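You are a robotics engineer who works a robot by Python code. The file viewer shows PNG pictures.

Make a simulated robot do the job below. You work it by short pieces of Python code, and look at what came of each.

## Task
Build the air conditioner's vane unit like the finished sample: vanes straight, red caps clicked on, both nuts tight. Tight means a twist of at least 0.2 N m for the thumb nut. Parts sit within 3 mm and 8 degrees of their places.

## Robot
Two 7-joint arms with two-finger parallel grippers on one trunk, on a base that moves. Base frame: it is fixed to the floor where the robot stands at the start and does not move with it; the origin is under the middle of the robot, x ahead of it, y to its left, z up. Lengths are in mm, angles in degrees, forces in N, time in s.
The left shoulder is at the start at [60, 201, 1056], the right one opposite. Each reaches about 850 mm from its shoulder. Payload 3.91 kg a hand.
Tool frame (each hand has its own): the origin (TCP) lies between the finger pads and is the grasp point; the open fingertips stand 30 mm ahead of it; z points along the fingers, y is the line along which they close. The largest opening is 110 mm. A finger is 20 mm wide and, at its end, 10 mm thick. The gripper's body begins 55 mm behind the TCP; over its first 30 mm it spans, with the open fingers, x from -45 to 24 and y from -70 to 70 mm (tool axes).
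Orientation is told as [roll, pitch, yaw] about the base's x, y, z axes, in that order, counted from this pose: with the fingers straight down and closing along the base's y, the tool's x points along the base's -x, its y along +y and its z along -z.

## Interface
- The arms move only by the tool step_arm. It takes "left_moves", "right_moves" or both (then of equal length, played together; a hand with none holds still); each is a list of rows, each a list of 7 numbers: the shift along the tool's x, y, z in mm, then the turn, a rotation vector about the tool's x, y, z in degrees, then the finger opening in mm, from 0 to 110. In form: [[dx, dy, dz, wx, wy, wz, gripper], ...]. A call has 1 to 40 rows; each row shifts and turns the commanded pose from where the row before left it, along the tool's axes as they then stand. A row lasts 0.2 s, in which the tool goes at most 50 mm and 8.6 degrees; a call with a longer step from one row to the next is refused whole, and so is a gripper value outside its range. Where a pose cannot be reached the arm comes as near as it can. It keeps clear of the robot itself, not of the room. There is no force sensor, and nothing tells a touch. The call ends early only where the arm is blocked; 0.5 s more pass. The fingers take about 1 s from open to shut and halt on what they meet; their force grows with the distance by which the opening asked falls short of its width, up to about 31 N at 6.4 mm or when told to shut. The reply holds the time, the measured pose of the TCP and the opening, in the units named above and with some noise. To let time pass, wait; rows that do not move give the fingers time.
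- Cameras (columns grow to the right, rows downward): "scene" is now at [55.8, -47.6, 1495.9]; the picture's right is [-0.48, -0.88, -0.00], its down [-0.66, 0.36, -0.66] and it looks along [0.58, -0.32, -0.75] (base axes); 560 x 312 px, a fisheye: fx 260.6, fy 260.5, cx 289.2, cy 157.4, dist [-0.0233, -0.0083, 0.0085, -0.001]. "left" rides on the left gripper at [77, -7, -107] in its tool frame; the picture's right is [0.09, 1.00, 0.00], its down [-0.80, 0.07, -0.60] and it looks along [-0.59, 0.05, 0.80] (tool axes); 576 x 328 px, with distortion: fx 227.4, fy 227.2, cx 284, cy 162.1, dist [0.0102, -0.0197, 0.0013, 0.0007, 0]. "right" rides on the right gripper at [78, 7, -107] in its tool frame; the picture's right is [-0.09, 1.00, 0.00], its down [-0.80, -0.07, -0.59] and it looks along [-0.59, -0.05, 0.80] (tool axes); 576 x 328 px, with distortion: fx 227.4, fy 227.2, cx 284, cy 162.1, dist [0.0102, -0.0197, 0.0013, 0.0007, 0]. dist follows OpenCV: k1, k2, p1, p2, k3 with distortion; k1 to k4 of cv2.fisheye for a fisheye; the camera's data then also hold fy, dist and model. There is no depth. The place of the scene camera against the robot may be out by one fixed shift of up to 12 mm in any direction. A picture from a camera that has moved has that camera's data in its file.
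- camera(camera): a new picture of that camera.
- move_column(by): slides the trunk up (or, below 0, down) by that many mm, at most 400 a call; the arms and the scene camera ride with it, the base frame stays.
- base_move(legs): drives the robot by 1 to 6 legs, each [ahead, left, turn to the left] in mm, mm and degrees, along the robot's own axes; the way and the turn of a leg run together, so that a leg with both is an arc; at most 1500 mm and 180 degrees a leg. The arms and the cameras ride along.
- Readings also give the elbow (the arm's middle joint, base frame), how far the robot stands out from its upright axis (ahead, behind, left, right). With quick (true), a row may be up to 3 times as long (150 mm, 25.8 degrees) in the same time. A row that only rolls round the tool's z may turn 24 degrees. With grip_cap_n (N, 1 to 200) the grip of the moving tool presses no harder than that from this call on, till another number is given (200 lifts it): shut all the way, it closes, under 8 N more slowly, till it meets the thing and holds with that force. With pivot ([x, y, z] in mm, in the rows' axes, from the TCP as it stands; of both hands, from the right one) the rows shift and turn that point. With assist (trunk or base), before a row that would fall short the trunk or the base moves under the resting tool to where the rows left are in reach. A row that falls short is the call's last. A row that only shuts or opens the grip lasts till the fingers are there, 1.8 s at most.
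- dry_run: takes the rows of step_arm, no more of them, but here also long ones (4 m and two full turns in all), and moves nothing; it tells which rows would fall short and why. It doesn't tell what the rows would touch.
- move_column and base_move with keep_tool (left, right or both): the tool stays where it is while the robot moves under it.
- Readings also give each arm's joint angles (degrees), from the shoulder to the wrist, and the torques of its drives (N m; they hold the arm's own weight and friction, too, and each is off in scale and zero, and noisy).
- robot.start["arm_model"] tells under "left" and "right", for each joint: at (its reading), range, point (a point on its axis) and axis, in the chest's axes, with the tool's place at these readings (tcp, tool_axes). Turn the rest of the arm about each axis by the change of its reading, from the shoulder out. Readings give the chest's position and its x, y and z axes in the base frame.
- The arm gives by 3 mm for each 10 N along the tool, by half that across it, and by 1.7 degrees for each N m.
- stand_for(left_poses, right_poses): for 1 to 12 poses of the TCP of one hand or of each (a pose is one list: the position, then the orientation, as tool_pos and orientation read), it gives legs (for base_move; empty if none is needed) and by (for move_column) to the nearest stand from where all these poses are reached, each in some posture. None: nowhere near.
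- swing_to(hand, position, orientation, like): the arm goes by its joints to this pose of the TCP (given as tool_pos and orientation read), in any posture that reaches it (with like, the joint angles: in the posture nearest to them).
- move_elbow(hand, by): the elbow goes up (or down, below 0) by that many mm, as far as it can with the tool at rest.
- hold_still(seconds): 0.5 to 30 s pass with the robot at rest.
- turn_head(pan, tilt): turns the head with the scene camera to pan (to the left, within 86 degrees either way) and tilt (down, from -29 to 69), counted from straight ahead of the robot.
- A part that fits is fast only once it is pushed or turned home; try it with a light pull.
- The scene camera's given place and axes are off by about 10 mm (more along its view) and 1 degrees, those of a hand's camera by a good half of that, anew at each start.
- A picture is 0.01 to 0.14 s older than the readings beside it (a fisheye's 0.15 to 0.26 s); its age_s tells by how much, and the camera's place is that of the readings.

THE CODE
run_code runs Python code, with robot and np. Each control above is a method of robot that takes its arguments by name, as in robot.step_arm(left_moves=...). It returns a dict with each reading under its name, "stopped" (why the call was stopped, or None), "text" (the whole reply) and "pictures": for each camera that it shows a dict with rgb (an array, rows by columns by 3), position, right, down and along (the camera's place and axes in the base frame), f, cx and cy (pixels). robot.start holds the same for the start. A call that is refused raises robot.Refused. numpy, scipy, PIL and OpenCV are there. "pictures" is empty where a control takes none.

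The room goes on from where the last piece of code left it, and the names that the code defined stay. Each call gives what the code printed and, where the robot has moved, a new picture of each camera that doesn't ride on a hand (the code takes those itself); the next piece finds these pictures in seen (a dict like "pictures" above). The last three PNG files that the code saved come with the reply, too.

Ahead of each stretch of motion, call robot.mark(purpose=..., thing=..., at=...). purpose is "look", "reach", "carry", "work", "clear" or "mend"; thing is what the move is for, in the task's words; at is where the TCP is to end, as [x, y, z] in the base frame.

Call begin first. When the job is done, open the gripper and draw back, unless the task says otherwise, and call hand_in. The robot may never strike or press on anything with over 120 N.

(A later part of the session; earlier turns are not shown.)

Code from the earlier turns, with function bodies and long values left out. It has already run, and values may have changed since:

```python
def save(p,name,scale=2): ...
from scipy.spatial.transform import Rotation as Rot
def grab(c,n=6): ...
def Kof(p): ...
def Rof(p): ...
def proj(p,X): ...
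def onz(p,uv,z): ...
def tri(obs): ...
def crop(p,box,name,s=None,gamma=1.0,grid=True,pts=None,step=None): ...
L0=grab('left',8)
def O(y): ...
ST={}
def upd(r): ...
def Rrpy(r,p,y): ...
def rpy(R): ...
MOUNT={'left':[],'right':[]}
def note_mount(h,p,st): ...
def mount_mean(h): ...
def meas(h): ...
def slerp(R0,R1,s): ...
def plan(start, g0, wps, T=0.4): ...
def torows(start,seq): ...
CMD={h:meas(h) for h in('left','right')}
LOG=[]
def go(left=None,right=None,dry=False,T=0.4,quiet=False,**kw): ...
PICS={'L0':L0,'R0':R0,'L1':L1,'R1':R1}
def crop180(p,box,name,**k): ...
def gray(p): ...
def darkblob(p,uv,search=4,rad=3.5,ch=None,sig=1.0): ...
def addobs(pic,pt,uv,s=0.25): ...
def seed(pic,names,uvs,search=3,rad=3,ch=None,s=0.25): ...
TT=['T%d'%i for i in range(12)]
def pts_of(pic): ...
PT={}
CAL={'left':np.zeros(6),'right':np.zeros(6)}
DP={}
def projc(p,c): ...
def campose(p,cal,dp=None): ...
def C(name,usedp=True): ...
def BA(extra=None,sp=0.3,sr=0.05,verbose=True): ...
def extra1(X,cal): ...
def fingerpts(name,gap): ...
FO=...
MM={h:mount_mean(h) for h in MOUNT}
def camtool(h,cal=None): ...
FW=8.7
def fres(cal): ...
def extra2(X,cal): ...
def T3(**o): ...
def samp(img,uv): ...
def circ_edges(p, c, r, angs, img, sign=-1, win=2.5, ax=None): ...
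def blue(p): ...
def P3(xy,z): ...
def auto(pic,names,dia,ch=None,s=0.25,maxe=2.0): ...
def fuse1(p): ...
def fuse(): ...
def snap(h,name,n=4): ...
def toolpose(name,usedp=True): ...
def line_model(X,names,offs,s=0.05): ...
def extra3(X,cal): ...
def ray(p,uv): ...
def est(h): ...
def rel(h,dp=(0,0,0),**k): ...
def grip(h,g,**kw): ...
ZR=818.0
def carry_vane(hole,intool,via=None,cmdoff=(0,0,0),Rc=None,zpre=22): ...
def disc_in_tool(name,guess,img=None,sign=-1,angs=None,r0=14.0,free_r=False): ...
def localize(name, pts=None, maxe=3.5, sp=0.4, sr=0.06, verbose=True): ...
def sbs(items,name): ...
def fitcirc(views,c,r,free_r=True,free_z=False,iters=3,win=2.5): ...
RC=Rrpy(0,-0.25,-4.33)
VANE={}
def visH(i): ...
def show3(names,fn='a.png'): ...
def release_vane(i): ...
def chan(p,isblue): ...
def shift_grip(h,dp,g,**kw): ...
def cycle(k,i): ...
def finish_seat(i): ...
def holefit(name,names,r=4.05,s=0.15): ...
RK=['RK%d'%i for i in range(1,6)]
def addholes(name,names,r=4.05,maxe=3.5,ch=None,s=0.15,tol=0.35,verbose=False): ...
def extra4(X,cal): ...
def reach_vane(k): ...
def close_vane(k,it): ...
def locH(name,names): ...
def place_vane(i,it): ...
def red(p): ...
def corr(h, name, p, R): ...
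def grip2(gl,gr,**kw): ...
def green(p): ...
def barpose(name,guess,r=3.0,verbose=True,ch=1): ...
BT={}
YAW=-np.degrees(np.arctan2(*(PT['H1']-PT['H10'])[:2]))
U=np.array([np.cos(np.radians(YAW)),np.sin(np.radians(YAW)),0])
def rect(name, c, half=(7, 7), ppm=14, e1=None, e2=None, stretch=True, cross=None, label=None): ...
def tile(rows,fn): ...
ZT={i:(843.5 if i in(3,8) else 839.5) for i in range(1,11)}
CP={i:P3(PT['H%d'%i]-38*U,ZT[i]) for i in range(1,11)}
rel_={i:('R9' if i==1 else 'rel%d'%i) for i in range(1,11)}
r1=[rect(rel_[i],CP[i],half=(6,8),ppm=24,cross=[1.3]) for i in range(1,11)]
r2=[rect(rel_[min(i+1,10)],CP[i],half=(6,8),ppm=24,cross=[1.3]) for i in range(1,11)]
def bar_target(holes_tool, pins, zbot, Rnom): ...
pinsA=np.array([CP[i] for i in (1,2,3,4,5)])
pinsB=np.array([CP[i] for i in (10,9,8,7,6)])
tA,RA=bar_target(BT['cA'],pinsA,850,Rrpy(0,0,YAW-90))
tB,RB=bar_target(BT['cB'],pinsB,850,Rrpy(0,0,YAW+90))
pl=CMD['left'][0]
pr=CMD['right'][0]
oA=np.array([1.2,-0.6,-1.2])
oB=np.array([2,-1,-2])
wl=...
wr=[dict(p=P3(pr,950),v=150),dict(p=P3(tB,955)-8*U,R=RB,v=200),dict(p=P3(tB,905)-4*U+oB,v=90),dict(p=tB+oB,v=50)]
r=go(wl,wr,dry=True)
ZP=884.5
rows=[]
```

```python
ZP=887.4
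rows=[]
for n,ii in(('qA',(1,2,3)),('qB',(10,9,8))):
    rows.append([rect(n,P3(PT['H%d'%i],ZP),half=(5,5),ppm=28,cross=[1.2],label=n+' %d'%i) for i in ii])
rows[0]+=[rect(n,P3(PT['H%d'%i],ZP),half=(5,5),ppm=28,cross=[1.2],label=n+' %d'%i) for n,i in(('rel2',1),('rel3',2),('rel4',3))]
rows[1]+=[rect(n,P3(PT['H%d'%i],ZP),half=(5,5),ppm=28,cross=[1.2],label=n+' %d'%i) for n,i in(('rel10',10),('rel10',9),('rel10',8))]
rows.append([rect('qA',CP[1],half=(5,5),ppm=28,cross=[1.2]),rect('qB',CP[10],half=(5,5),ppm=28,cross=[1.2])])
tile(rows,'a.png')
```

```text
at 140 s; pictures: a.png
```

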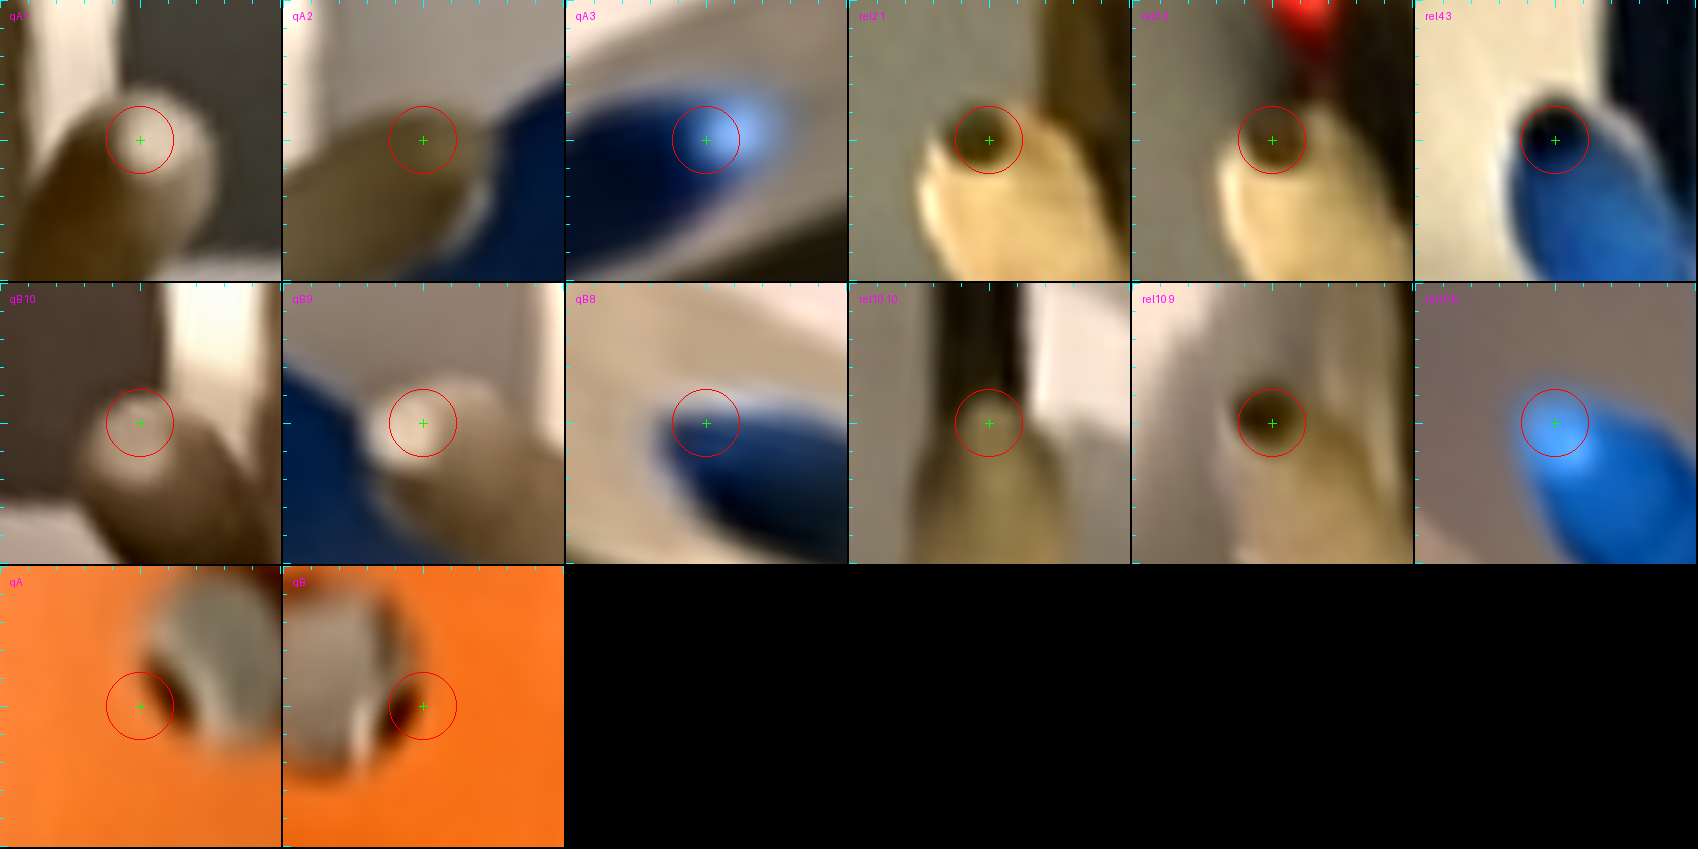

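```python
robot.mark(purpose='carry',thing='link bars onto the crank pins',at=[546,-234.5,860])
go([rel('left',(-0.9,-0.4,-3),v=8),rel('left',(-0.9,-0.4,-14),v=14)],[rel('right',(-0.9,0.45,-4),v=10),rel('right',(-0.9,0.45,-15.7),v=14)],T=0.2)
def barcheck(tag):
    for h,n,k,pins in(('left',tag+'A','cA',pinsA),('right',tag+'B','cB',pinsB)):
        snap(h,n);addholes(n,TT,r=3.5);localize(n);t,R=toolpose(n);hh=t+BT[k]@R.T
        print(n,rpy(R),'err',(hh-pins)[[0,4],:2].ravel(),'underside z',hh[[0,4],2]-8,ST[h+'_joint torques'])
barcheck('r');print(LOG[-2]['left_joint torques'],LOG[-2]['right_joint torques'])
sbs([(PICS[n],(250,25,330,225),dict(s=5,gamma=0.7)) for n in('qA','rA','qB','rB')],'a.png')
```

```text
left cmd [563.2   -8.24 864.92] [  0.     0.16 -94.7 ] meas [562.5, -5.8, 865.4] [-0.3, 0.2, -94.7] gap 13.1 q [-49.5, 53.6, -67.9, 122.5, -131.5, -39.0, 44.8] t 142.1
right cmd [ 547.09 -235.1   864.19] [ 0.   -0.27 85.6 ] meas [546.1, -234.0, 867.1] [0.1, -0.2, 85.5] gap 12.9 q [5.7, 58.5, 47.6, 110.6, -68.6, 63.5, -7.4] t 142.1
rA n 4 dp [-0.07 -0.04 -0.03 -0.04 -0.3   0.45] rms 0.08
rA [ -0.23   0.06 -94.69] err [-0.98  0.24 -0.95  0.24] underside z [836.03 836.29] [-3.99, -9.32, -2.23, -2.89, -0.08, 0.08, 0.0]
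rB n 4 dp [-0.07 -0.   -0.04  0.03 -1.19  0.02] rms 0.13
rB [ 0.09 -0.16 85.56] err [-0.73 -1.2  -0.64 -1.19] underside z [835.55 835.26] [-4.7, -11.94, 5.13, -2.56, -0.08, 0.04, 0.04]
[-3.77, -8.52, -2.15, -3.27, -0.08, 0.14, -0.03] [-4.45, -12.25, 5.48, -3.09, 0.04, 0.14, 0.01]
at 142 s; pictures: scene, a.png
```

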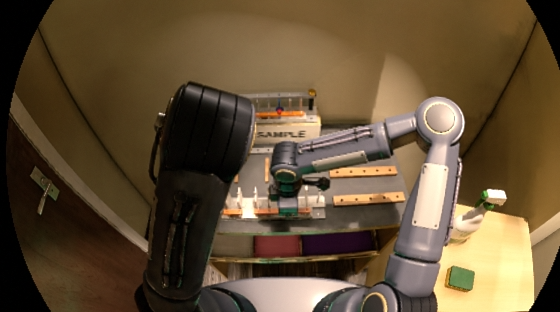

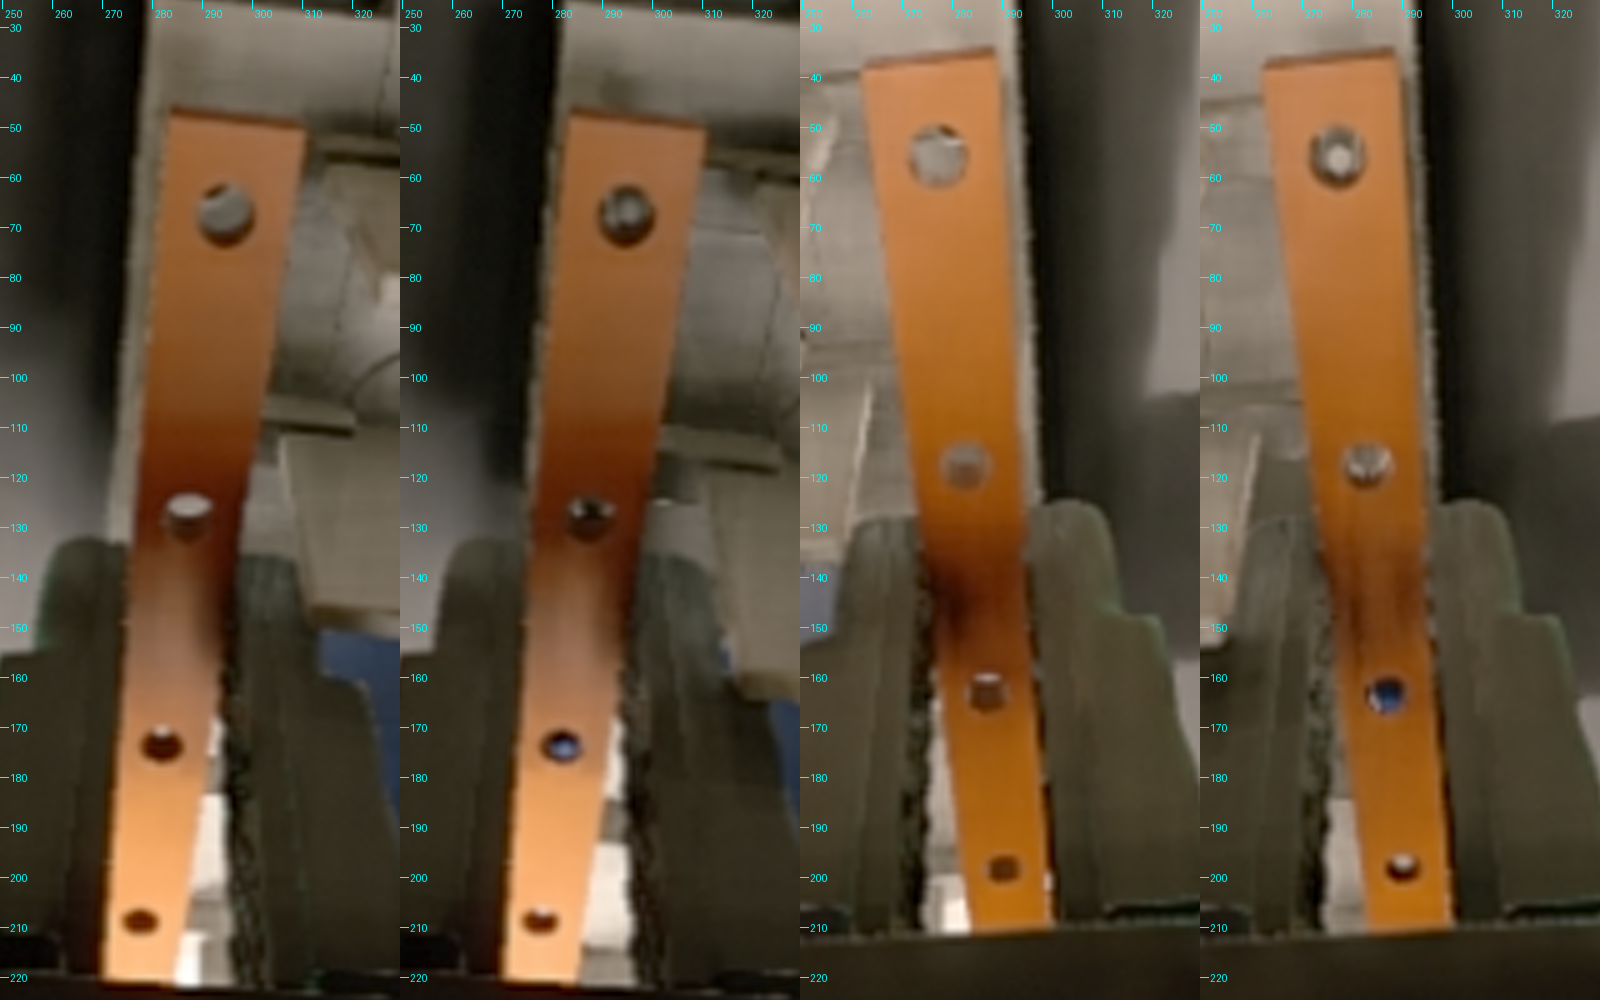

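```python
go([rel('left',(0.7,-0.1,-9.4),v=14)],[rel('right',(0.5,0.8,-8.7),v=14)],T=0.2)
barcheck('s')
sbs([(PICS[n],(235,25,345,225),dict(s=5,gamma=0.7)) for n in('sA','sB')],'a.png')
```

```text
left cmd [563.9   -8.34 855.52] [ -0.     0.16 -94.7 ] meas [564.0, -6.4, 859.4] [-0.4, 0.2, -94.5] gap 13.1 q [-48.0, 54.3, -66.3, 122.3, -130.2, -37.9, 44.0] t 143.3
right cmd [ 547.59 -234.3   855.49] [ 0.   -0.27 85.6 ] meas [545.9, -233.4, 860.8] [0.2, -0.2, 85.5] gap 12.9 q [5.5, 59.4, 46.8, 110.3, -69.3, 62.9, -7.3] t 143.3
sA n 3 dp [ 0.02  0.04 -0.01 -0.19 -0.01 -0.29] rms 0.07
sA [ -0.37   0.12 -94.57] err [-0.11  0.05  0.22  0.03] underside z [828.95 829.05] [-3.11, -7.7, -1.3, -2.97, 0.16, 0.31, -0.02]
sB n 4 dp [-0.04 -0.01 -0.05  0.   -1.27  0.12] rms 0.1
sB [ 0.23 -0.17 85.56] err [ 0.69 -0.08  0.78 -0.06] underside z [828.79 828.56] [-4.56, -11.36, 4.15, -3.38, -0.43, 0.02, 0.06]
at 143 s; pictures: scene, a.png
```

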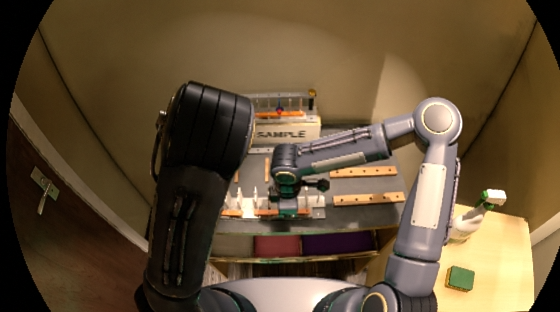

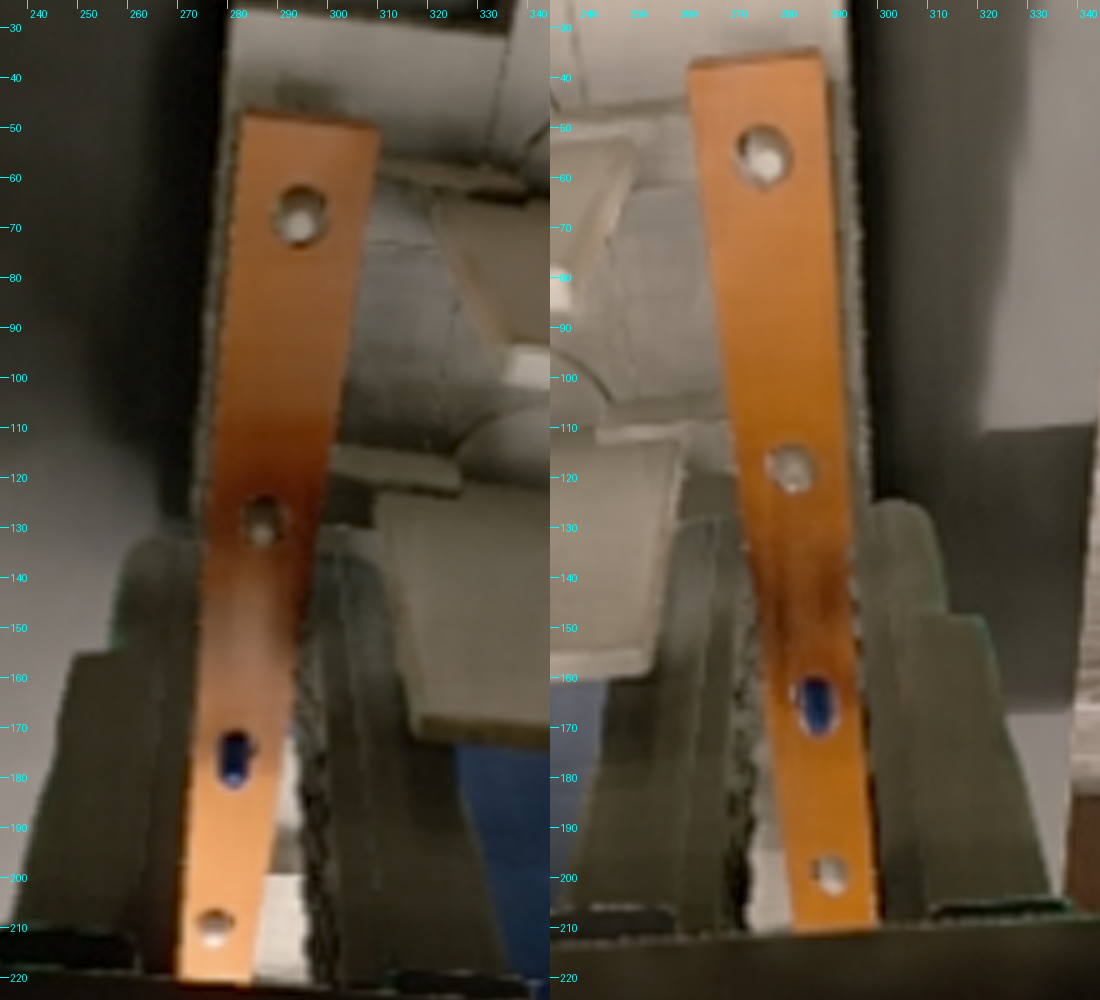

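```python
robot.mark(purpose='clear',thing='link bars',at=list(CMD['right'][0]))
grip2(22,22)
snap('left','tA');snap('right','tB')
for n in('tA','tB'): addholes(n,TT,r=3.5);localize(n)
print('cap1',T3(pA=(213,93.3),L3=(324,92.8),L1=(417.3,126.5)))
print('cap2',T3(pA=(354.5,64.5),L3=(410.3,91.7),L1=(411.7,167.3)))
print('sp1',T3(pB=(534.3,119),R2=(295,196.7),L1=(203,178.7),R1=(376.5,194)))
print('sp2',T3(pB=(436.8,122),R2=(261.8,199.5),R1=(354.3,195.5)))
print('studR',T3(R4=(457,151.5),rel10=(212.5,170.5),R3=(401,99.3),pre8=(103.5,153)))
print('studL',T3(R6=(347.5,137.3),R7=(356,157),L1=(492,116.3)))
sbs([(PICS[n],(200,25,370,225),dict(s=5,gamma=0.7)) for n in('tA','tB')],'a.png')
```

```text
gaps 21.9 21.9 None
tA n 3 dp [-0.01 -0.03 -0.01  0.1  -0.03  0.26] rms 0.04
tB n 4 dp [-0.05 -0.04 -0.07  0.25 -1.45  0.24] rms 0.08
cap1 (array([670.47,  19.44, 808.72]), [[-0.1, 0.2], [-0.5, -0.4], [-0.0, 0.4]])
cap2 (array([777.6 ,  43.5 , 807.78]), [[-1.3, 0.1], [-0.3, -0.7], [0.0, 0.7]])
sp1 (array([ 768.95, -429.14,  862.37]), [[-1.4, -1.2], [0.1, -0.0], [-0.1, 0.0], [0.3, 0.3]])
sp2 (array([ 764.92, -483.73,  862.33]), [[-1.1, -1.5], [0.1, -0.2], [0.1, 0.5]])
studR (array([ 576.5 , -327.3 ,  892.54]), [[0.3, -0.6], [0.5, -0.2], [-0.4, -0.3], [-0.3, 0.9]])
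studL (array([606.7 ,  78.34, 895.23]), [[0.6, 0.5], [-0.4, 0.3], [-0.1, -0.3]])
at 144 s; pictures: scene, a.png
```

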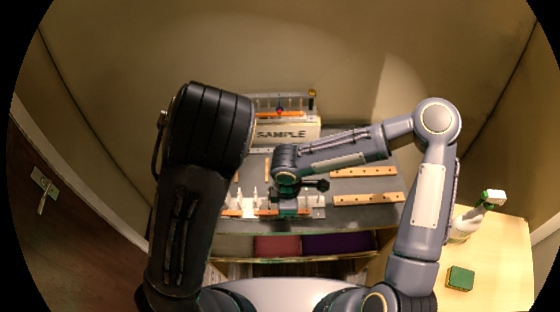

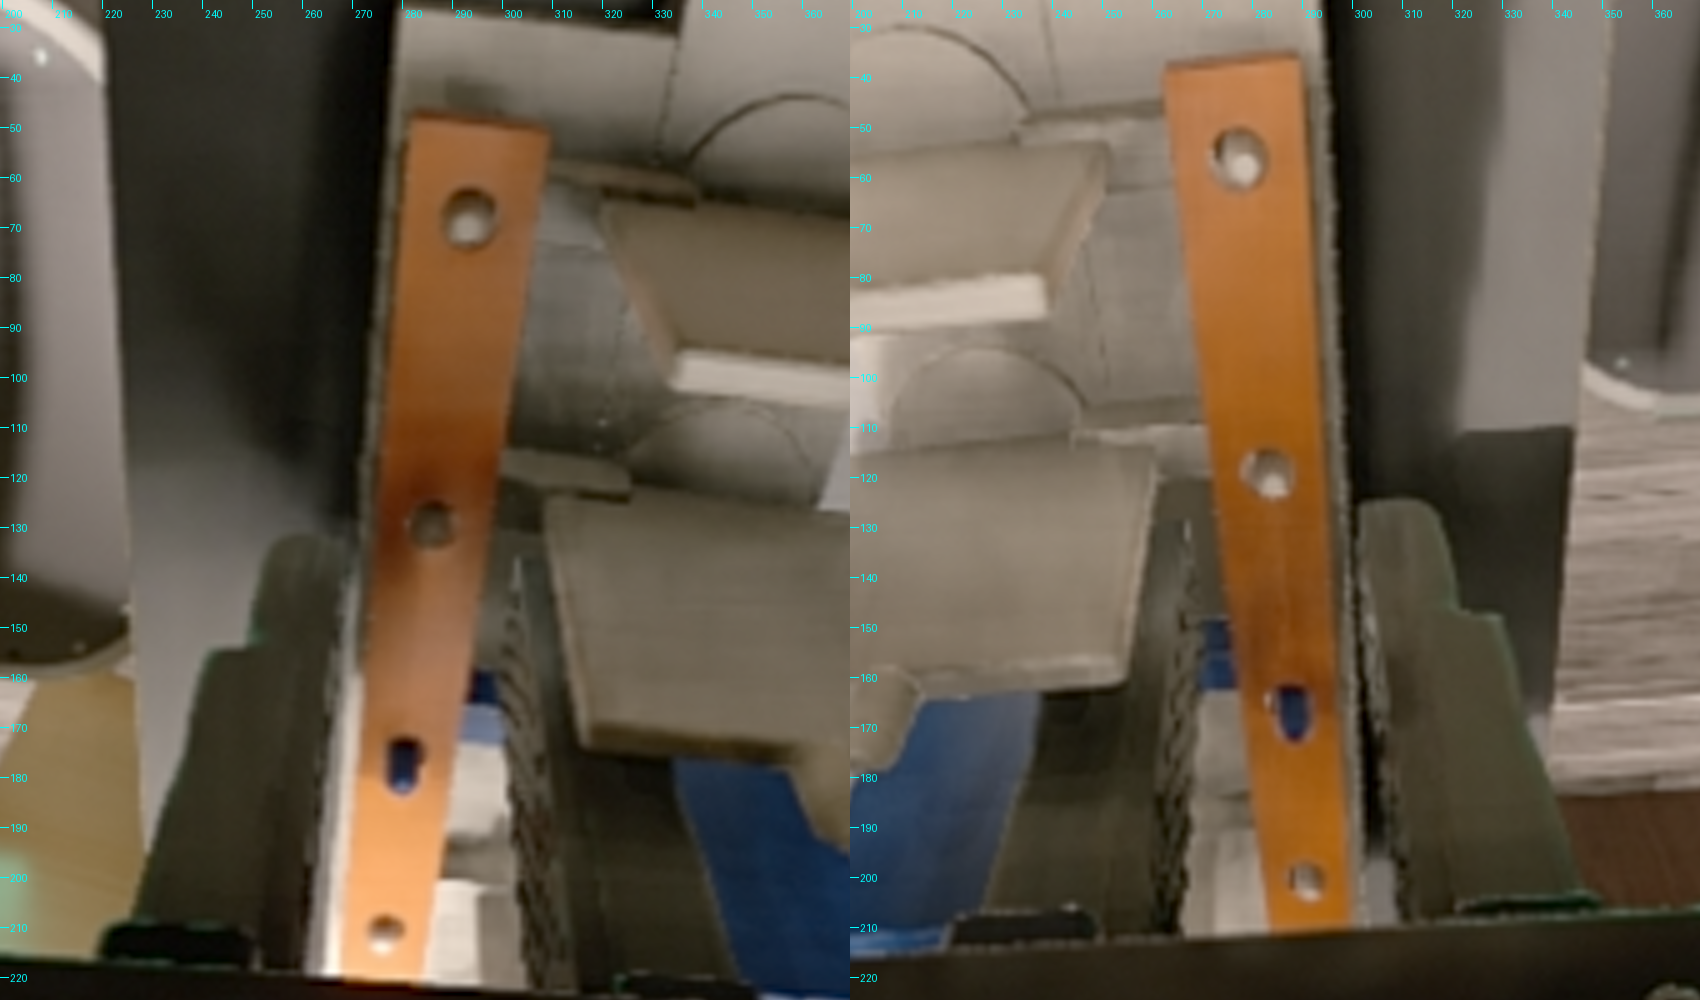

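```python
sd=BA(extra4,sp=0.4,sr=0.06,verbose=False);print(CAL);print(fres(CAL).reshape(-1,2).T)
for n in('qB','rB','sB','tB','qA','rA','pA','gA','L3','R3','R6','pre8'): print(n,DP[n])
for n in ['H1','H10','T0','T11']: print(n,PT[n],sd.get(n))
for h in MM: print(h,MM[h][0],mount_mean(h)[0],len(MOUNT[h]))
YAW=-np.degrees(np.arctan2(*(PT['H1']-PT['H10'])[:2]));U=np.array([np.cos(np.radians(YAW)),np.sin(np.radians(YAW)),0]);V=np.array([-U[1],U[0],0]);print(YAW)
CP={i:P3(PT['H%d'%i]-38*U,ZT[i]) for i in range(1,11)}
SR=P3(PT['H10']-36*V,894);SL=P3(PT['H1']+36*V,894);print(SR,SL)
rows=[[rect(n,SR,half=(6,6),ppm=22,cross=[2,3.2]) for n in('R3','R4','pre8','pre9','rel10')],[rect(n,SL,half=(6,6),ppm=22,cross=[2,3.2]) for n in('R6','R7','pre2','rel2','pre3')],
 [rect(n,P3((670.5,19.4),810.4),half=(12,12),ppm=11,cross=[7]) for n in('pA','gA','L1')]+[rect(n,P3((777.5,43.3),810.4),half=(12,12),ppm=11,cross=[7]) for n in('pA','gA')],
 [rect(n,P3((769,-429.1),862.4),half=(12,12),ppm=11,cross=[3.5,7.5]) for n in('pB','gB','R2')]+[rect(n,P3((765,-483.7),862.4),half=(12,12),ppm=11,cross=[3.5,7.5]) for n in('pB','R2')]]
tile(rows,'a.png')
```

```text
{'left': array([ 1.01,  0.27, -0.85, -0.75, -4.59, -1.77]), 'right': array([-0.13,  0.36, -0.12, -1.76, -2.68, -2.58])}
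[[ 0.99  0.75 -1.15 -1.41  1.17  0.64 -0.83 -1.34  1.07 -1.96  1.69  1.21 -2.43 -1.15]
 [ 0.45  0.66  0.62 -0.36  0.65 -0.65  1.39 -0.73 -0.    0.73  1.15  0.29  0.75 -1.31]]
qB [-0.01  0.01 -0.01 -0.08 -0.23 -0.09]
rB [-0.04  0.01 -0.01 -0.05 -0.38 -0.09]
sB [-0.02  0.   -0.03 -0.06 -0.42 -0.  ]
tB [-0.03 -0.02 -0.05  0.19 -0.56  0.11]
qA [-0.01 -0.    0.03 -0.04  0.24  0.07]
rA [-0.05 -0.01 -0.03 -0.16 -0.26  0.24]
pA [ 0.04  0.01 -0.03 -0.06  0.46 -0.14]
gA [-0.01 -0.01  0.02  0.09 -0.09  0.34]
L3 [ 0.11  0.01  0.06  0.37  0.51 -0.7 ]
R3 [ 0.06 -0.   -0.02 -0.05  0.19  0.48]
R6 [-0.05 -0.02  0.04  0.32  0.12  0.47]
pre8 [-0.05  0.06  0.05 -0.22 -0.02 -0.74]
H1 [604.82  43.52 819.08] [0.2  0.17 0.35]
H10 [ 578.98 -291.47  819.09] [0.17 0.17 0.35]
T0 [824.83  70.19 807.03] [0.23 0.19 0.37]
T11 [ 793.32 -336.58  807.04] [0.26 0.19 0.37]
left [  77.59   -6.79 -107.1 ] [  77.51   -7.   -106.99] 14
right [  77.76    7.33 -106.81] [  77.46    6.74 -106.56] 67
-4.411724722099537
[ 576.21 -327.36  894.  ] [607.59  79.41 894.  ]
at 144 s; pictures: a.png
```

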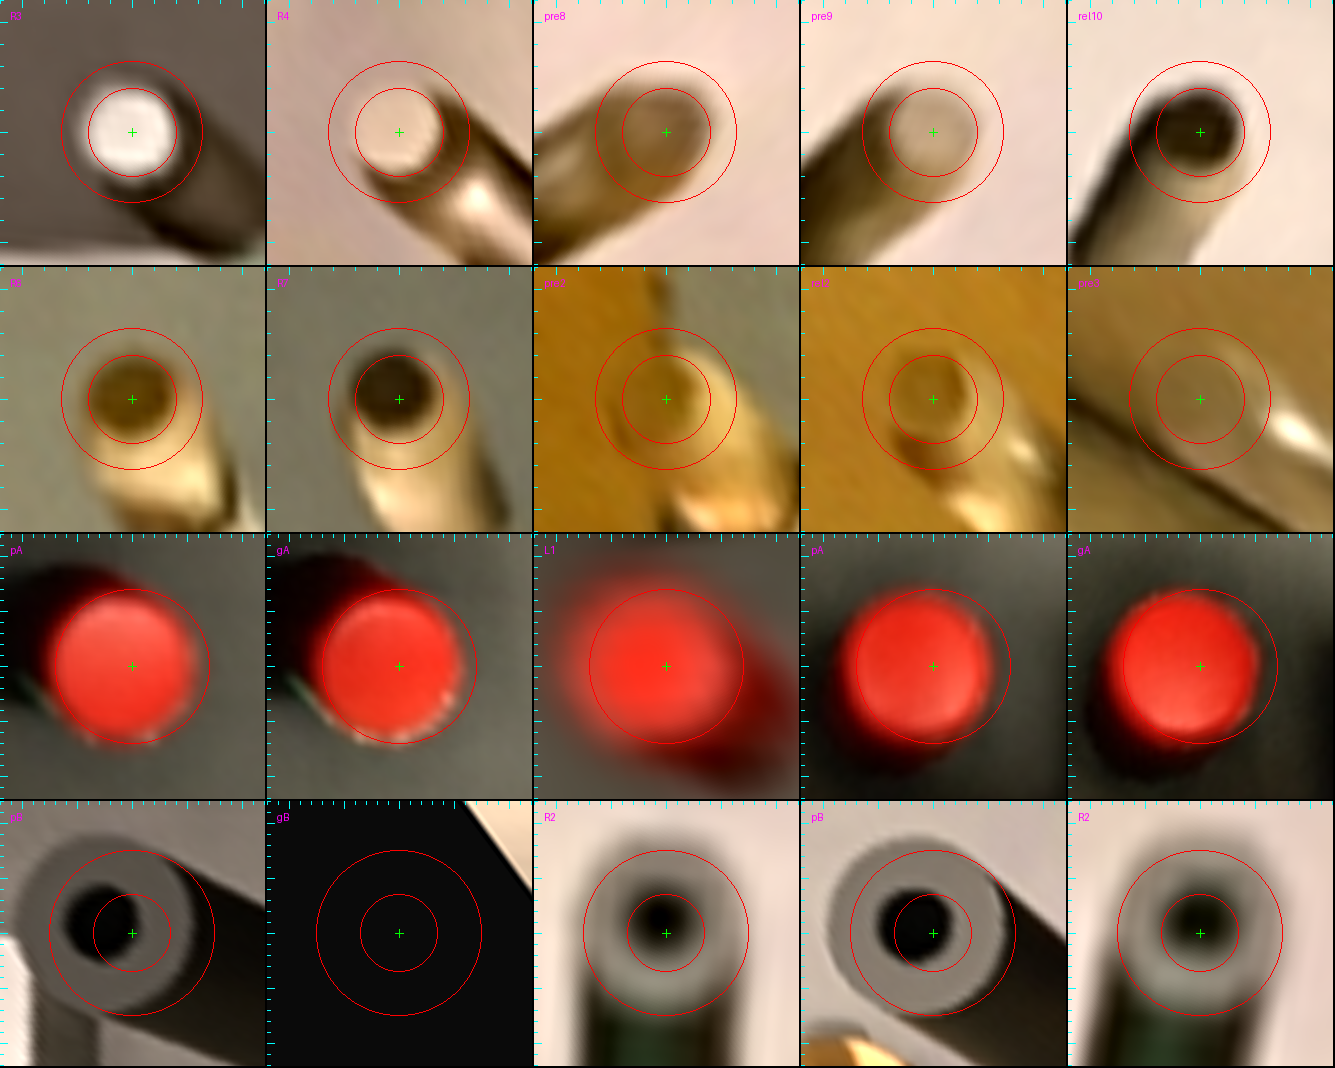

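```python
def fres(cal):
    r=[]
    for h in FO:
        t,R=camtool(h,cal[h]);X=np.array([[sx*FW,sy*(g-1.5)/2,30] for g,sy,sx,uv in FO[h]])
        r+=list((projc(L0,(X-t)@R)-np.array([o[3] for o in FO[h]])).ravel())
    return np.array(r)
fuse();sd=BA(extra4,sp=0.4,sr=0.06,verbose=False);print(CAL,[camtool(h)[0] for h in CAL]);print(fres(CAL).reshape(-1,2).T)
for n in ['H1','H10','T0','T11']: print(n,PT[n],sd.get(n))
def frame():
    global YAW,U,V,CP,SR,SL,ZR,ZTAB
    YAW=-np.degrees(np.arctan2(*(PT['H1']-PT['H10'])[:2]));U=np.array([np.cos(np.radians(YAW)),np.sin(np.radians(YAW)),0]);V=np.array([-U[1],U[0],0])
    ZR=PT['H5'][2];ZTAB=ZR-20
    CP={i:P3(PT['H%d'%i]-38*U,ZR+(25.1 if i in(3,8) else 21.1)) for i in range(1,11)}
    SR=P3(PT['H10']-36*V,ZR+75.1);SL=P3(PT['H1']+36*V,ZR+75.1)
frame();print(YAW,ZR,SR,SL)
allang=np.arange(0,360,12)
SP={}
for k,c0,ns in(('sp1',(769.5,-429,865),('pB','R2','L1','R1')),('sp2',(765.5,-483.5,865),('pB','R2','R1'))):
    c,r,e,E=fitcirc([(C(n),gray(PICS[n]),allang,1) for n in ns],c0,3.4,free_z=True,win=1.8);print(k,c,r,e);SP[k]=c
def redness(p): a=np.asarray(p['rgb'],float);return a[:,:,0]-a[:,:,1]
CAP={}
for k,c0,ns in(('cap1',(670.5,20.3,811),('pA','gA','L1')),('cap2',(777.8,44.5,811),('pA','gA','L1'))):
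    c,r,e,E=fitcirc([(C(n),red(PICS[n]),allang,-1) for n in ns],c0,6.6,free_z=True,win=1.8);print(k,c,r,e);CAP[k]=c
```

```text
{'left': array([ 1.04,  0.29, -0.85, -0.51, -4.82, -1.48]), 'right': array([-0.14,  0.34, -0.09, -1.37, -2.92, -2.35])} [array([  82.2 ,   -7.92, -105.3 ]), array([  81.31,    5.7 , -106.71])]
[[ 2.11  1.81 -1.87 -2.11  2.12  1.54 -1.41 -1.91  2.32 -2.79  2.64  2.11 -3.23 -1.92]
 [ 0.39  0.7   0.76 -0.14  0.58 -0.63  1.54 -0.51 -0.05  0.86  1.4   0.57  0.86 -1.16]]
H1 [604.95  43.59 818.63] [0.21 0.2  0.38]
H10 [ 579.1  -291.39  818.64] [0.18 0.19 0.37]
T0 [824.93  70.25 806.58] [0.24 0.21 0.39]
T11 [ 793.43 -336.52  806.59] [0.27 0.2  0.4 ]
-4.412215426920066 818.6366007117842 [ 576.33 -327.28  893.74] [607.72  79.49 893.74]
sp1 [ 769.15 -428.37  863.66] 3.3007482225607676 0.2282440071395364
sp2 [ 764.94 -483.11  863.57] 3.285130331977176 0.12284892167381845
cap1 [670.51  20.78 810.64] 6.678656220820204 0.18619169812847192
cap2 [777.48  45.04 810.48] 6.853629469092411 0.1438620146931897
at 144 s; pictures: none, as the robot has not moved
```

```python
def fres(cal):
    r=[]
    for h in FO:
        t,R=camtool(h,cal[h]);X=np.array([[sx*FW,sy*(g+1.6)/2,30] for g,sy,sx,uv in FO[h]])
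        r+=list((projc(L0,(X-t)@R)-np.array([o[3] for o in FO[h]])).ravel())
    return np.array(r)
sd=BA(extra4,sp=0.4,sr=0.06,verbose=False);print(CAL,[camtool(h)[0] for h in CAL]);print(fres(CAL).reshape(-1,2).T)
frame();print(YAW,ZR,SR,SL,PT['T0'])
for k,ns in(('sp1',('pB','R2','L1','R1')),('sp2',('pB','R2','R1'))):
    c,r,e,E=fitcirc([(C(n),gray(PICS[n]),allang,1) for n in ns],SP[k],3.4,free_z=True,win=1.8);print(k,c,r,e);SP[k]=c
for k,ns in(('cap1',('pA','gA','L1')),('cap2',('pA','gA','L1'))):
    c,r,e,E=fitcirc([(C(n),red(PICS[n]),allang,-1) for n in ns],CAP[k],6.6,free_z=True,win=1.8);print(k,c,r,e);CAP[k]=c
RV=Rrpy(0,0,YAW)
pl=CMD['left'][0];pr=CMD['right'][0]
wl=[dict(p=P3(pl,965),v=110),dict(p=P3(CAP['cap1'],945),R=RV,v=150,w=60,g=26),dict(p=P3(CAP['cap1'],865)+[1.2,-0.6,-1],v=110)]
wr=[dict(p=P3(pr,965),v=110),dict(p=P3(SP['sp1'],945),R=RC,v=200,w=60,g=30),dict(p=P3(SP['sp1'],905)+[2,-1,-2],v=80)]
r=go(wl,wr,dry=True)
```

```text
{'left': array([ 1.03,  0.29, -0.82, -0.7 , -4.47, -2.51]), 'right': array([-0.15,  0.34, -0.09, -1.34, -2.57, -3.51])} [array([  82.51,   -8.14, -106.34]), array([  81.71,    5.77, -107.86])]
[[ 0.11 -0.1   0.04 -0.31  0.42 -0.1   0.24 -0.34  0.1  -0.7   1.1   0.66 -1.29 -0.04]
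 [ 0.25  0.4   0.31 -0.71  0.42 -0.94  1.1  -1.07 -0.18  0.39  0.88 -0.05  0.61 -1.53]]
-4.413778050347464 819.7726426275965 [ 575.98 -327.18  894.87] [607.38  79.59 894.87] [824.67  70.35 807.72]
sp1 [ 768.77 -428.26  864.8 ] 3.29724539780126 0.22388252651437623
sp2 [ 764.55 -483.05  864.77] 3.283479448677581 0.12183321648026979
cap1 [670.26  20.95 811.72] 6.6797853194516765 0.1878662254143335
cap2 [777.21  45.18 811.64] 6.852147345711418 0.1470506924555779
19 rows every row is in reach
at 144 s; pictures: scene
```

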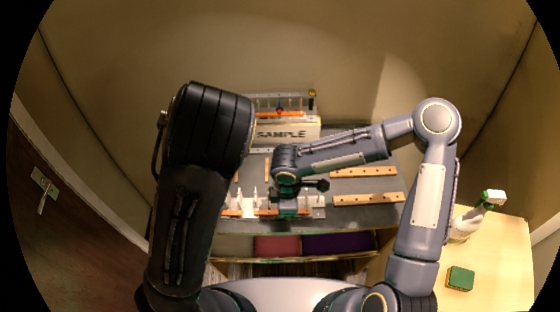

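```python
wl[1]['w']=41;wr[1]['w']=41
robot.mark(purpose='reach',thing='red cap and spacer',at=list(wl[-1]['p']))
go(wl,wr)
snap('left','pc1');snap('right','ps1');addholes('pc1',TT,r=3.5);addholes('ps1',TT,r=3.5);addholes('ps1',RK[:4],r=4.5,tol=0.5,s=0.2);localize('pc1');localize('ps1')
for n in('pc1','ps1'): t,R=toolpose(n);print(n,t,rpy(R))
c,r,e,E=fitcirc([(C('pc1'),red(PICS['pc1']),allang,-1)],CAP['cap1'],6.6,win=1.8);print(c,r,e)
c,r,e,E=fitcirc([(C('ps1'),gray(PICS['ps1']),allang,1)],SP['sp1'],3.4,win=1.8);print(c,r,e)
crop(PICS['pc1'],(0,0,576,240),'a.png',s=3,gamma=0.7);crop(PICS['ps1'],(0,0,576,240),'b.png',s=3,gamma=0.7)
```

```text
left cmd [671.46  20.35 864.  ] [ 0.    0.   -4.41] meas [669.4, 22.9, 864.9] [0.0, 0.2, -4.5] gap 25.6 q [-40.2, 75.6, -82.7, 99.5, -115.2, -64.2, 127.4] t 149.1
right cmd [ 770.77 -429.26  903.  ] [ 0.   -0.25 -4.33] meas [768.1, -428.7, 905.0] [-0.2, -0.1, -4.3] gap 30.0 q [12.9, 60.7, 36.3, 61.3, -53.5, 75.6, 26.2] t 149.1
pc1 n 3 dp [ 0.04  0.02 -0.   -0.02  0.17 -0.18] rms 0.12
ps1 n 5 dp [ 0.01  0.01  0.01 -0.2  -0.33  0.17] rms 0.07
pc1 [668.69  23.16 864.61] [ 0.07  0.26 -4.5 ]
ps1 [ 768.24 -428.52  905.12] [-0.14 -0.11 -4.26]
[670.18  21.5  811.72] 7.5192193688721725 0.12213829253782915
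[ 768.62 -428.11  864.8 ] 3.374030431436907 0.16227824641555744
at 149 s; pictures: scene, a.png, b.png
```

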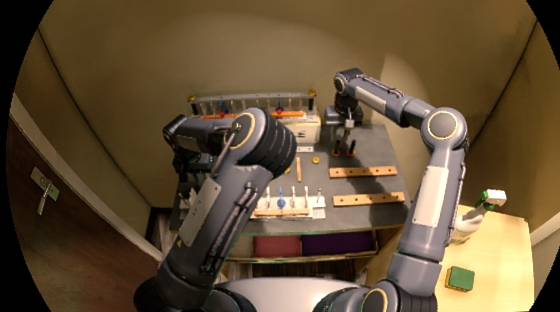

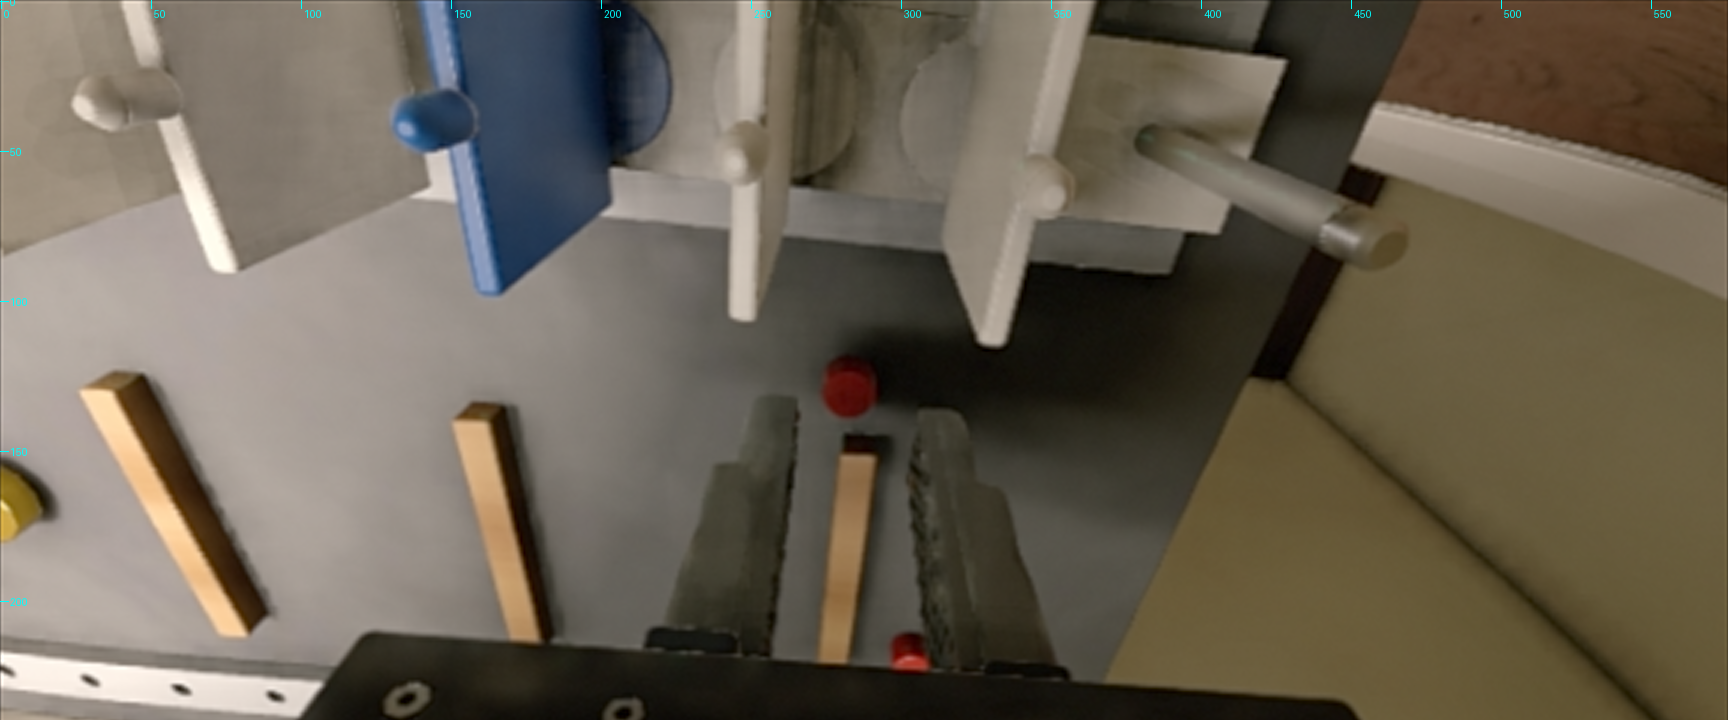

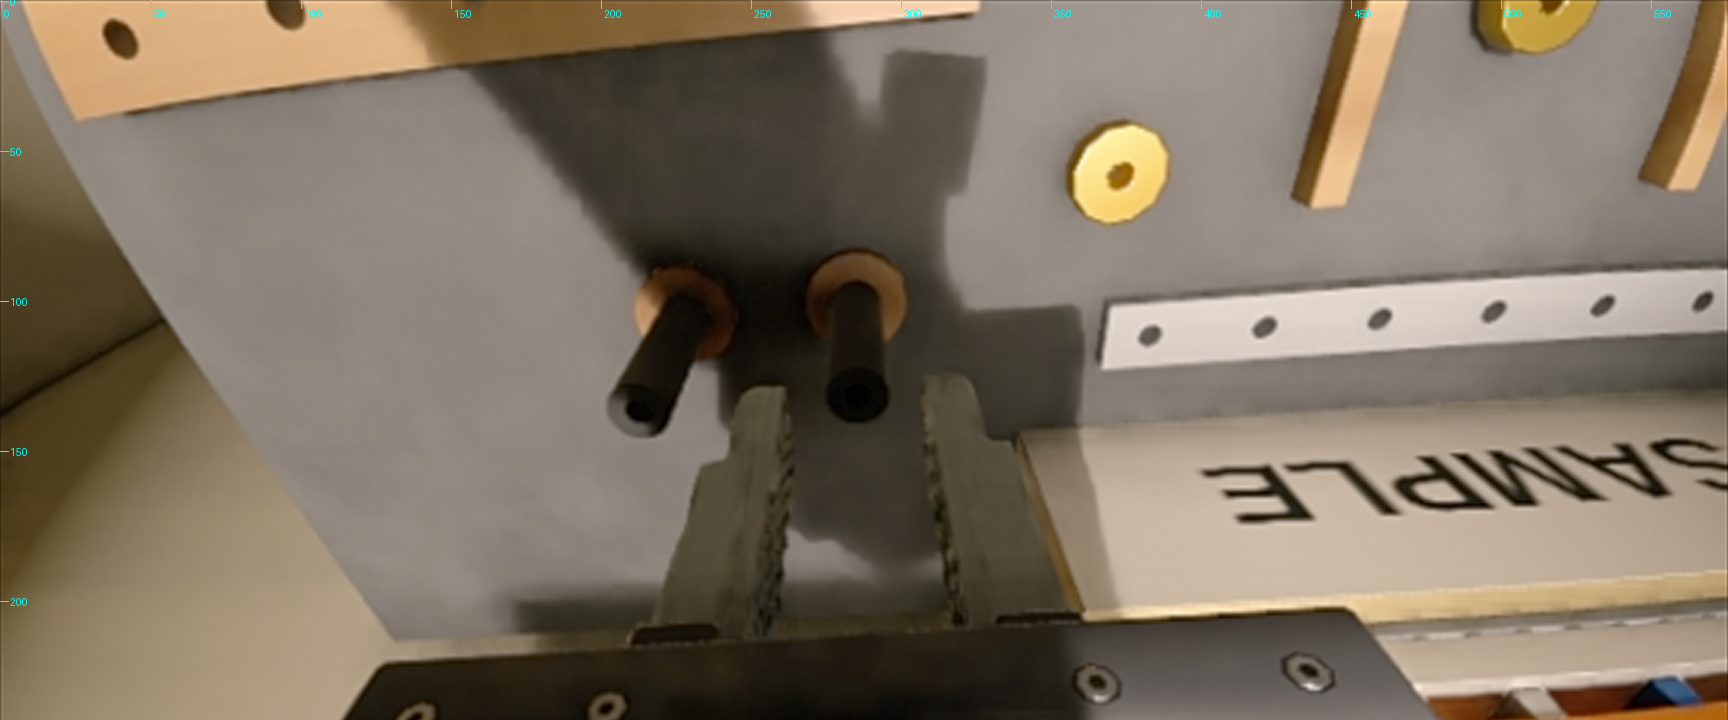

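```python
wl=[dict(**corr('left','pc1',P3((670.2,21.2),833),RV),v=45)];wr=[dict(**corr('right','ps1',P3((768.7,-428.2),870),RV),v=50)]
go(wl,wr)
snap('left','gc1');snap('right','gs1');addholes('gs1',TT,r=3.5);localize('gs1')
def ring_in_tool(name,guess,img,sign,r,angs=allang,free_r=True,win=1.8):
    p=C(name);t,R=toolpose(name);c,rr,e,E=fitcirc([(p,img,angs,sign)],t+R@np.array(guess,float),r,free_r=free_r,win=win)
    print(name,'centre',c,'in tool',R.T@(c-t),'r',round(rr,2),'e',round(e,2),len(E[0]));return R.T@(c-t),E[0]
t,R=toolpose('gc1');print(t,rpy(R));ic,E1=ring_in_tool('gc1',R.T@(CAP['cap1']-t),red(PICS['gc1']),-1,7,angs=np.arange(-100,101,10))
t,R=toolpose('gs1');print(t,rpy(R));isp,E2=ring_in_tool('gs1',R.T@(SP['sp1']-t),gray(PICS['gs1']),1,3.4)
sbs([(PICS['gc1'],(235,100,335,210),dict(s=8,gamma=0.6,pts=E1)),(PICS['gs1'],(235,100,335,210),dict(s=8,gamma=0.5,pts=E2))],'a.png')
```

```text
left cmd [672.97  18.38 832.39] [-0.07 -0.26 -4.33] meas [670.9, 21.5, 833.8] [0.0, -0.1, -4.5] gap 25.6 q [-38.2, 78.0, -79.3, 99.5, -111.7, -60.7, 126.0] t 150.7
right cmd [ 771.23 -428.94  867.88] [ 0.14 -0.14 -4.49] meas [770.1, -429.5, 870.6] [0.4, -0.2, -4.2] gap 30.0 q [13.7, 63.6, 34.8, 61.5, -54.2, 72.0, 26.2] t 150.7
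gs1 n 5 dp [-0.    0.04  0.05 -0.42  0.57 -0.23] rms 0.05
[671.25  21.52 833.94] [-0.   -0.07 -4.44]
gc1 centre [671.09  21.27 811.72] in tool [ 0.17 -0.26 22.21] r 7.01 e 0.1 19
[ 769.43 -428.79  870.76] [ 0.39 -0.13 -4.21]
gs1 centre [ 768.3  -428.25  864.8 ] in tool [1.18 0.42 5.95] r 3.52 e 0.16 30
at 151 s; pictures: scene, a.png
```

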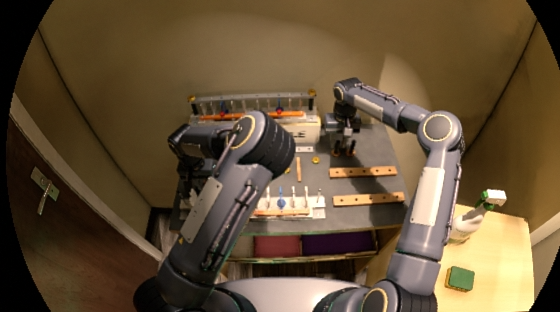

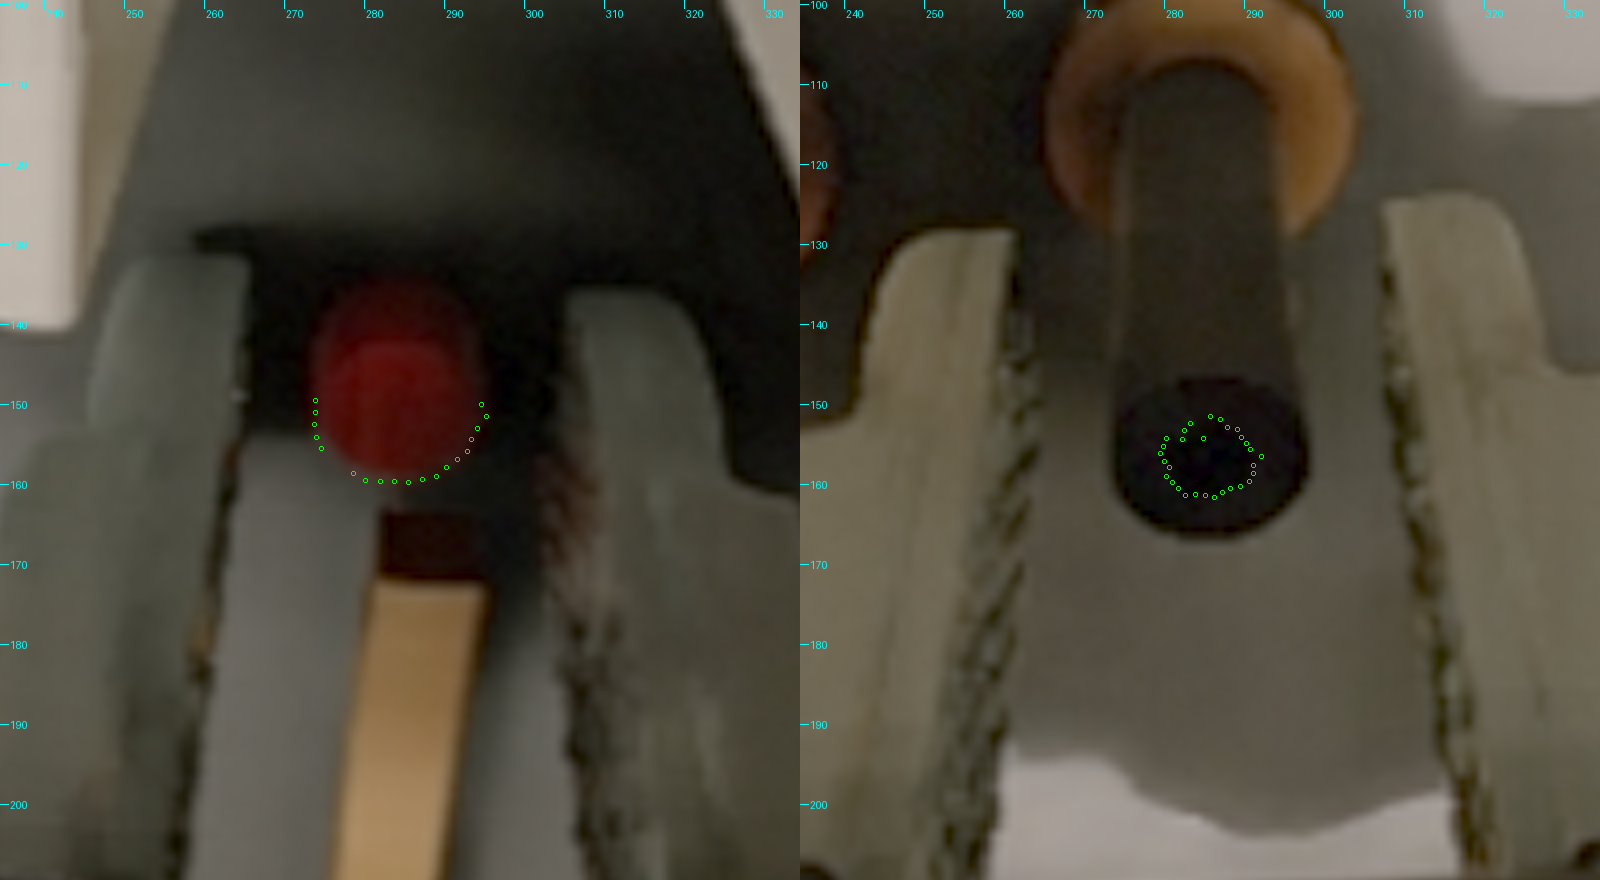

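```python
grip2(0,0)
snap('left','cc1');snap('right','cs1');addholes('cs1',TT,r=3.5);localize('cs1')
t,R=toolpose('cs1');print(t,rpy(R));isp,E2=ring_in_tool('cs1',R.T@(SP['sp1']-t),gray(PICS['cs1']),1,8,angs=np.r_[-50:51:10,130:231:10])
isb,E3=ring_in_tool('cs1',R.T@(P3(SP['sp1'],ZTAB+5)-t),gray(PICS['cs1']),1,8,angs=np.arange(100,261,10),free_r=False)
t,R=toolpose('cc1');print(t,rpy(R));ic=R.T@(CAP['cap1']-t);print(ic)
sbs([(PICS['cc1'],(235,100,335,210),dict(s=8,gamma=0.6)),(PICS['cs1'],(235,85,335,195),dict(s=8,gamma=0.5,pts=np.r_[E2,E3]))],'a.png')
```

```text
gaps 13.1 14.8 None
cs1 n 5 dp [ 0.01  0.03  0.02 -0.44  0.27 -0.19] rms 0.04
[ 769.13 -428.96  870.99] [ 0.41 -0.08 -4.65]
cs1 centre [ 768.72 -428.64  864.8 ] in tool [0.44 0.24 6.19] r 7.88 e 0.06 21
cs1 centre [ 769.02 -428.44  804.77] in tool [ 0.24  0.03 66.22] r 8 e 0.12 16
[672.21  20.81 833.79] [ 0.02 -0.07 -4.48]
[ 1.98 -0.03 22.06]
at 152 s; pictures: scene, a.png
```

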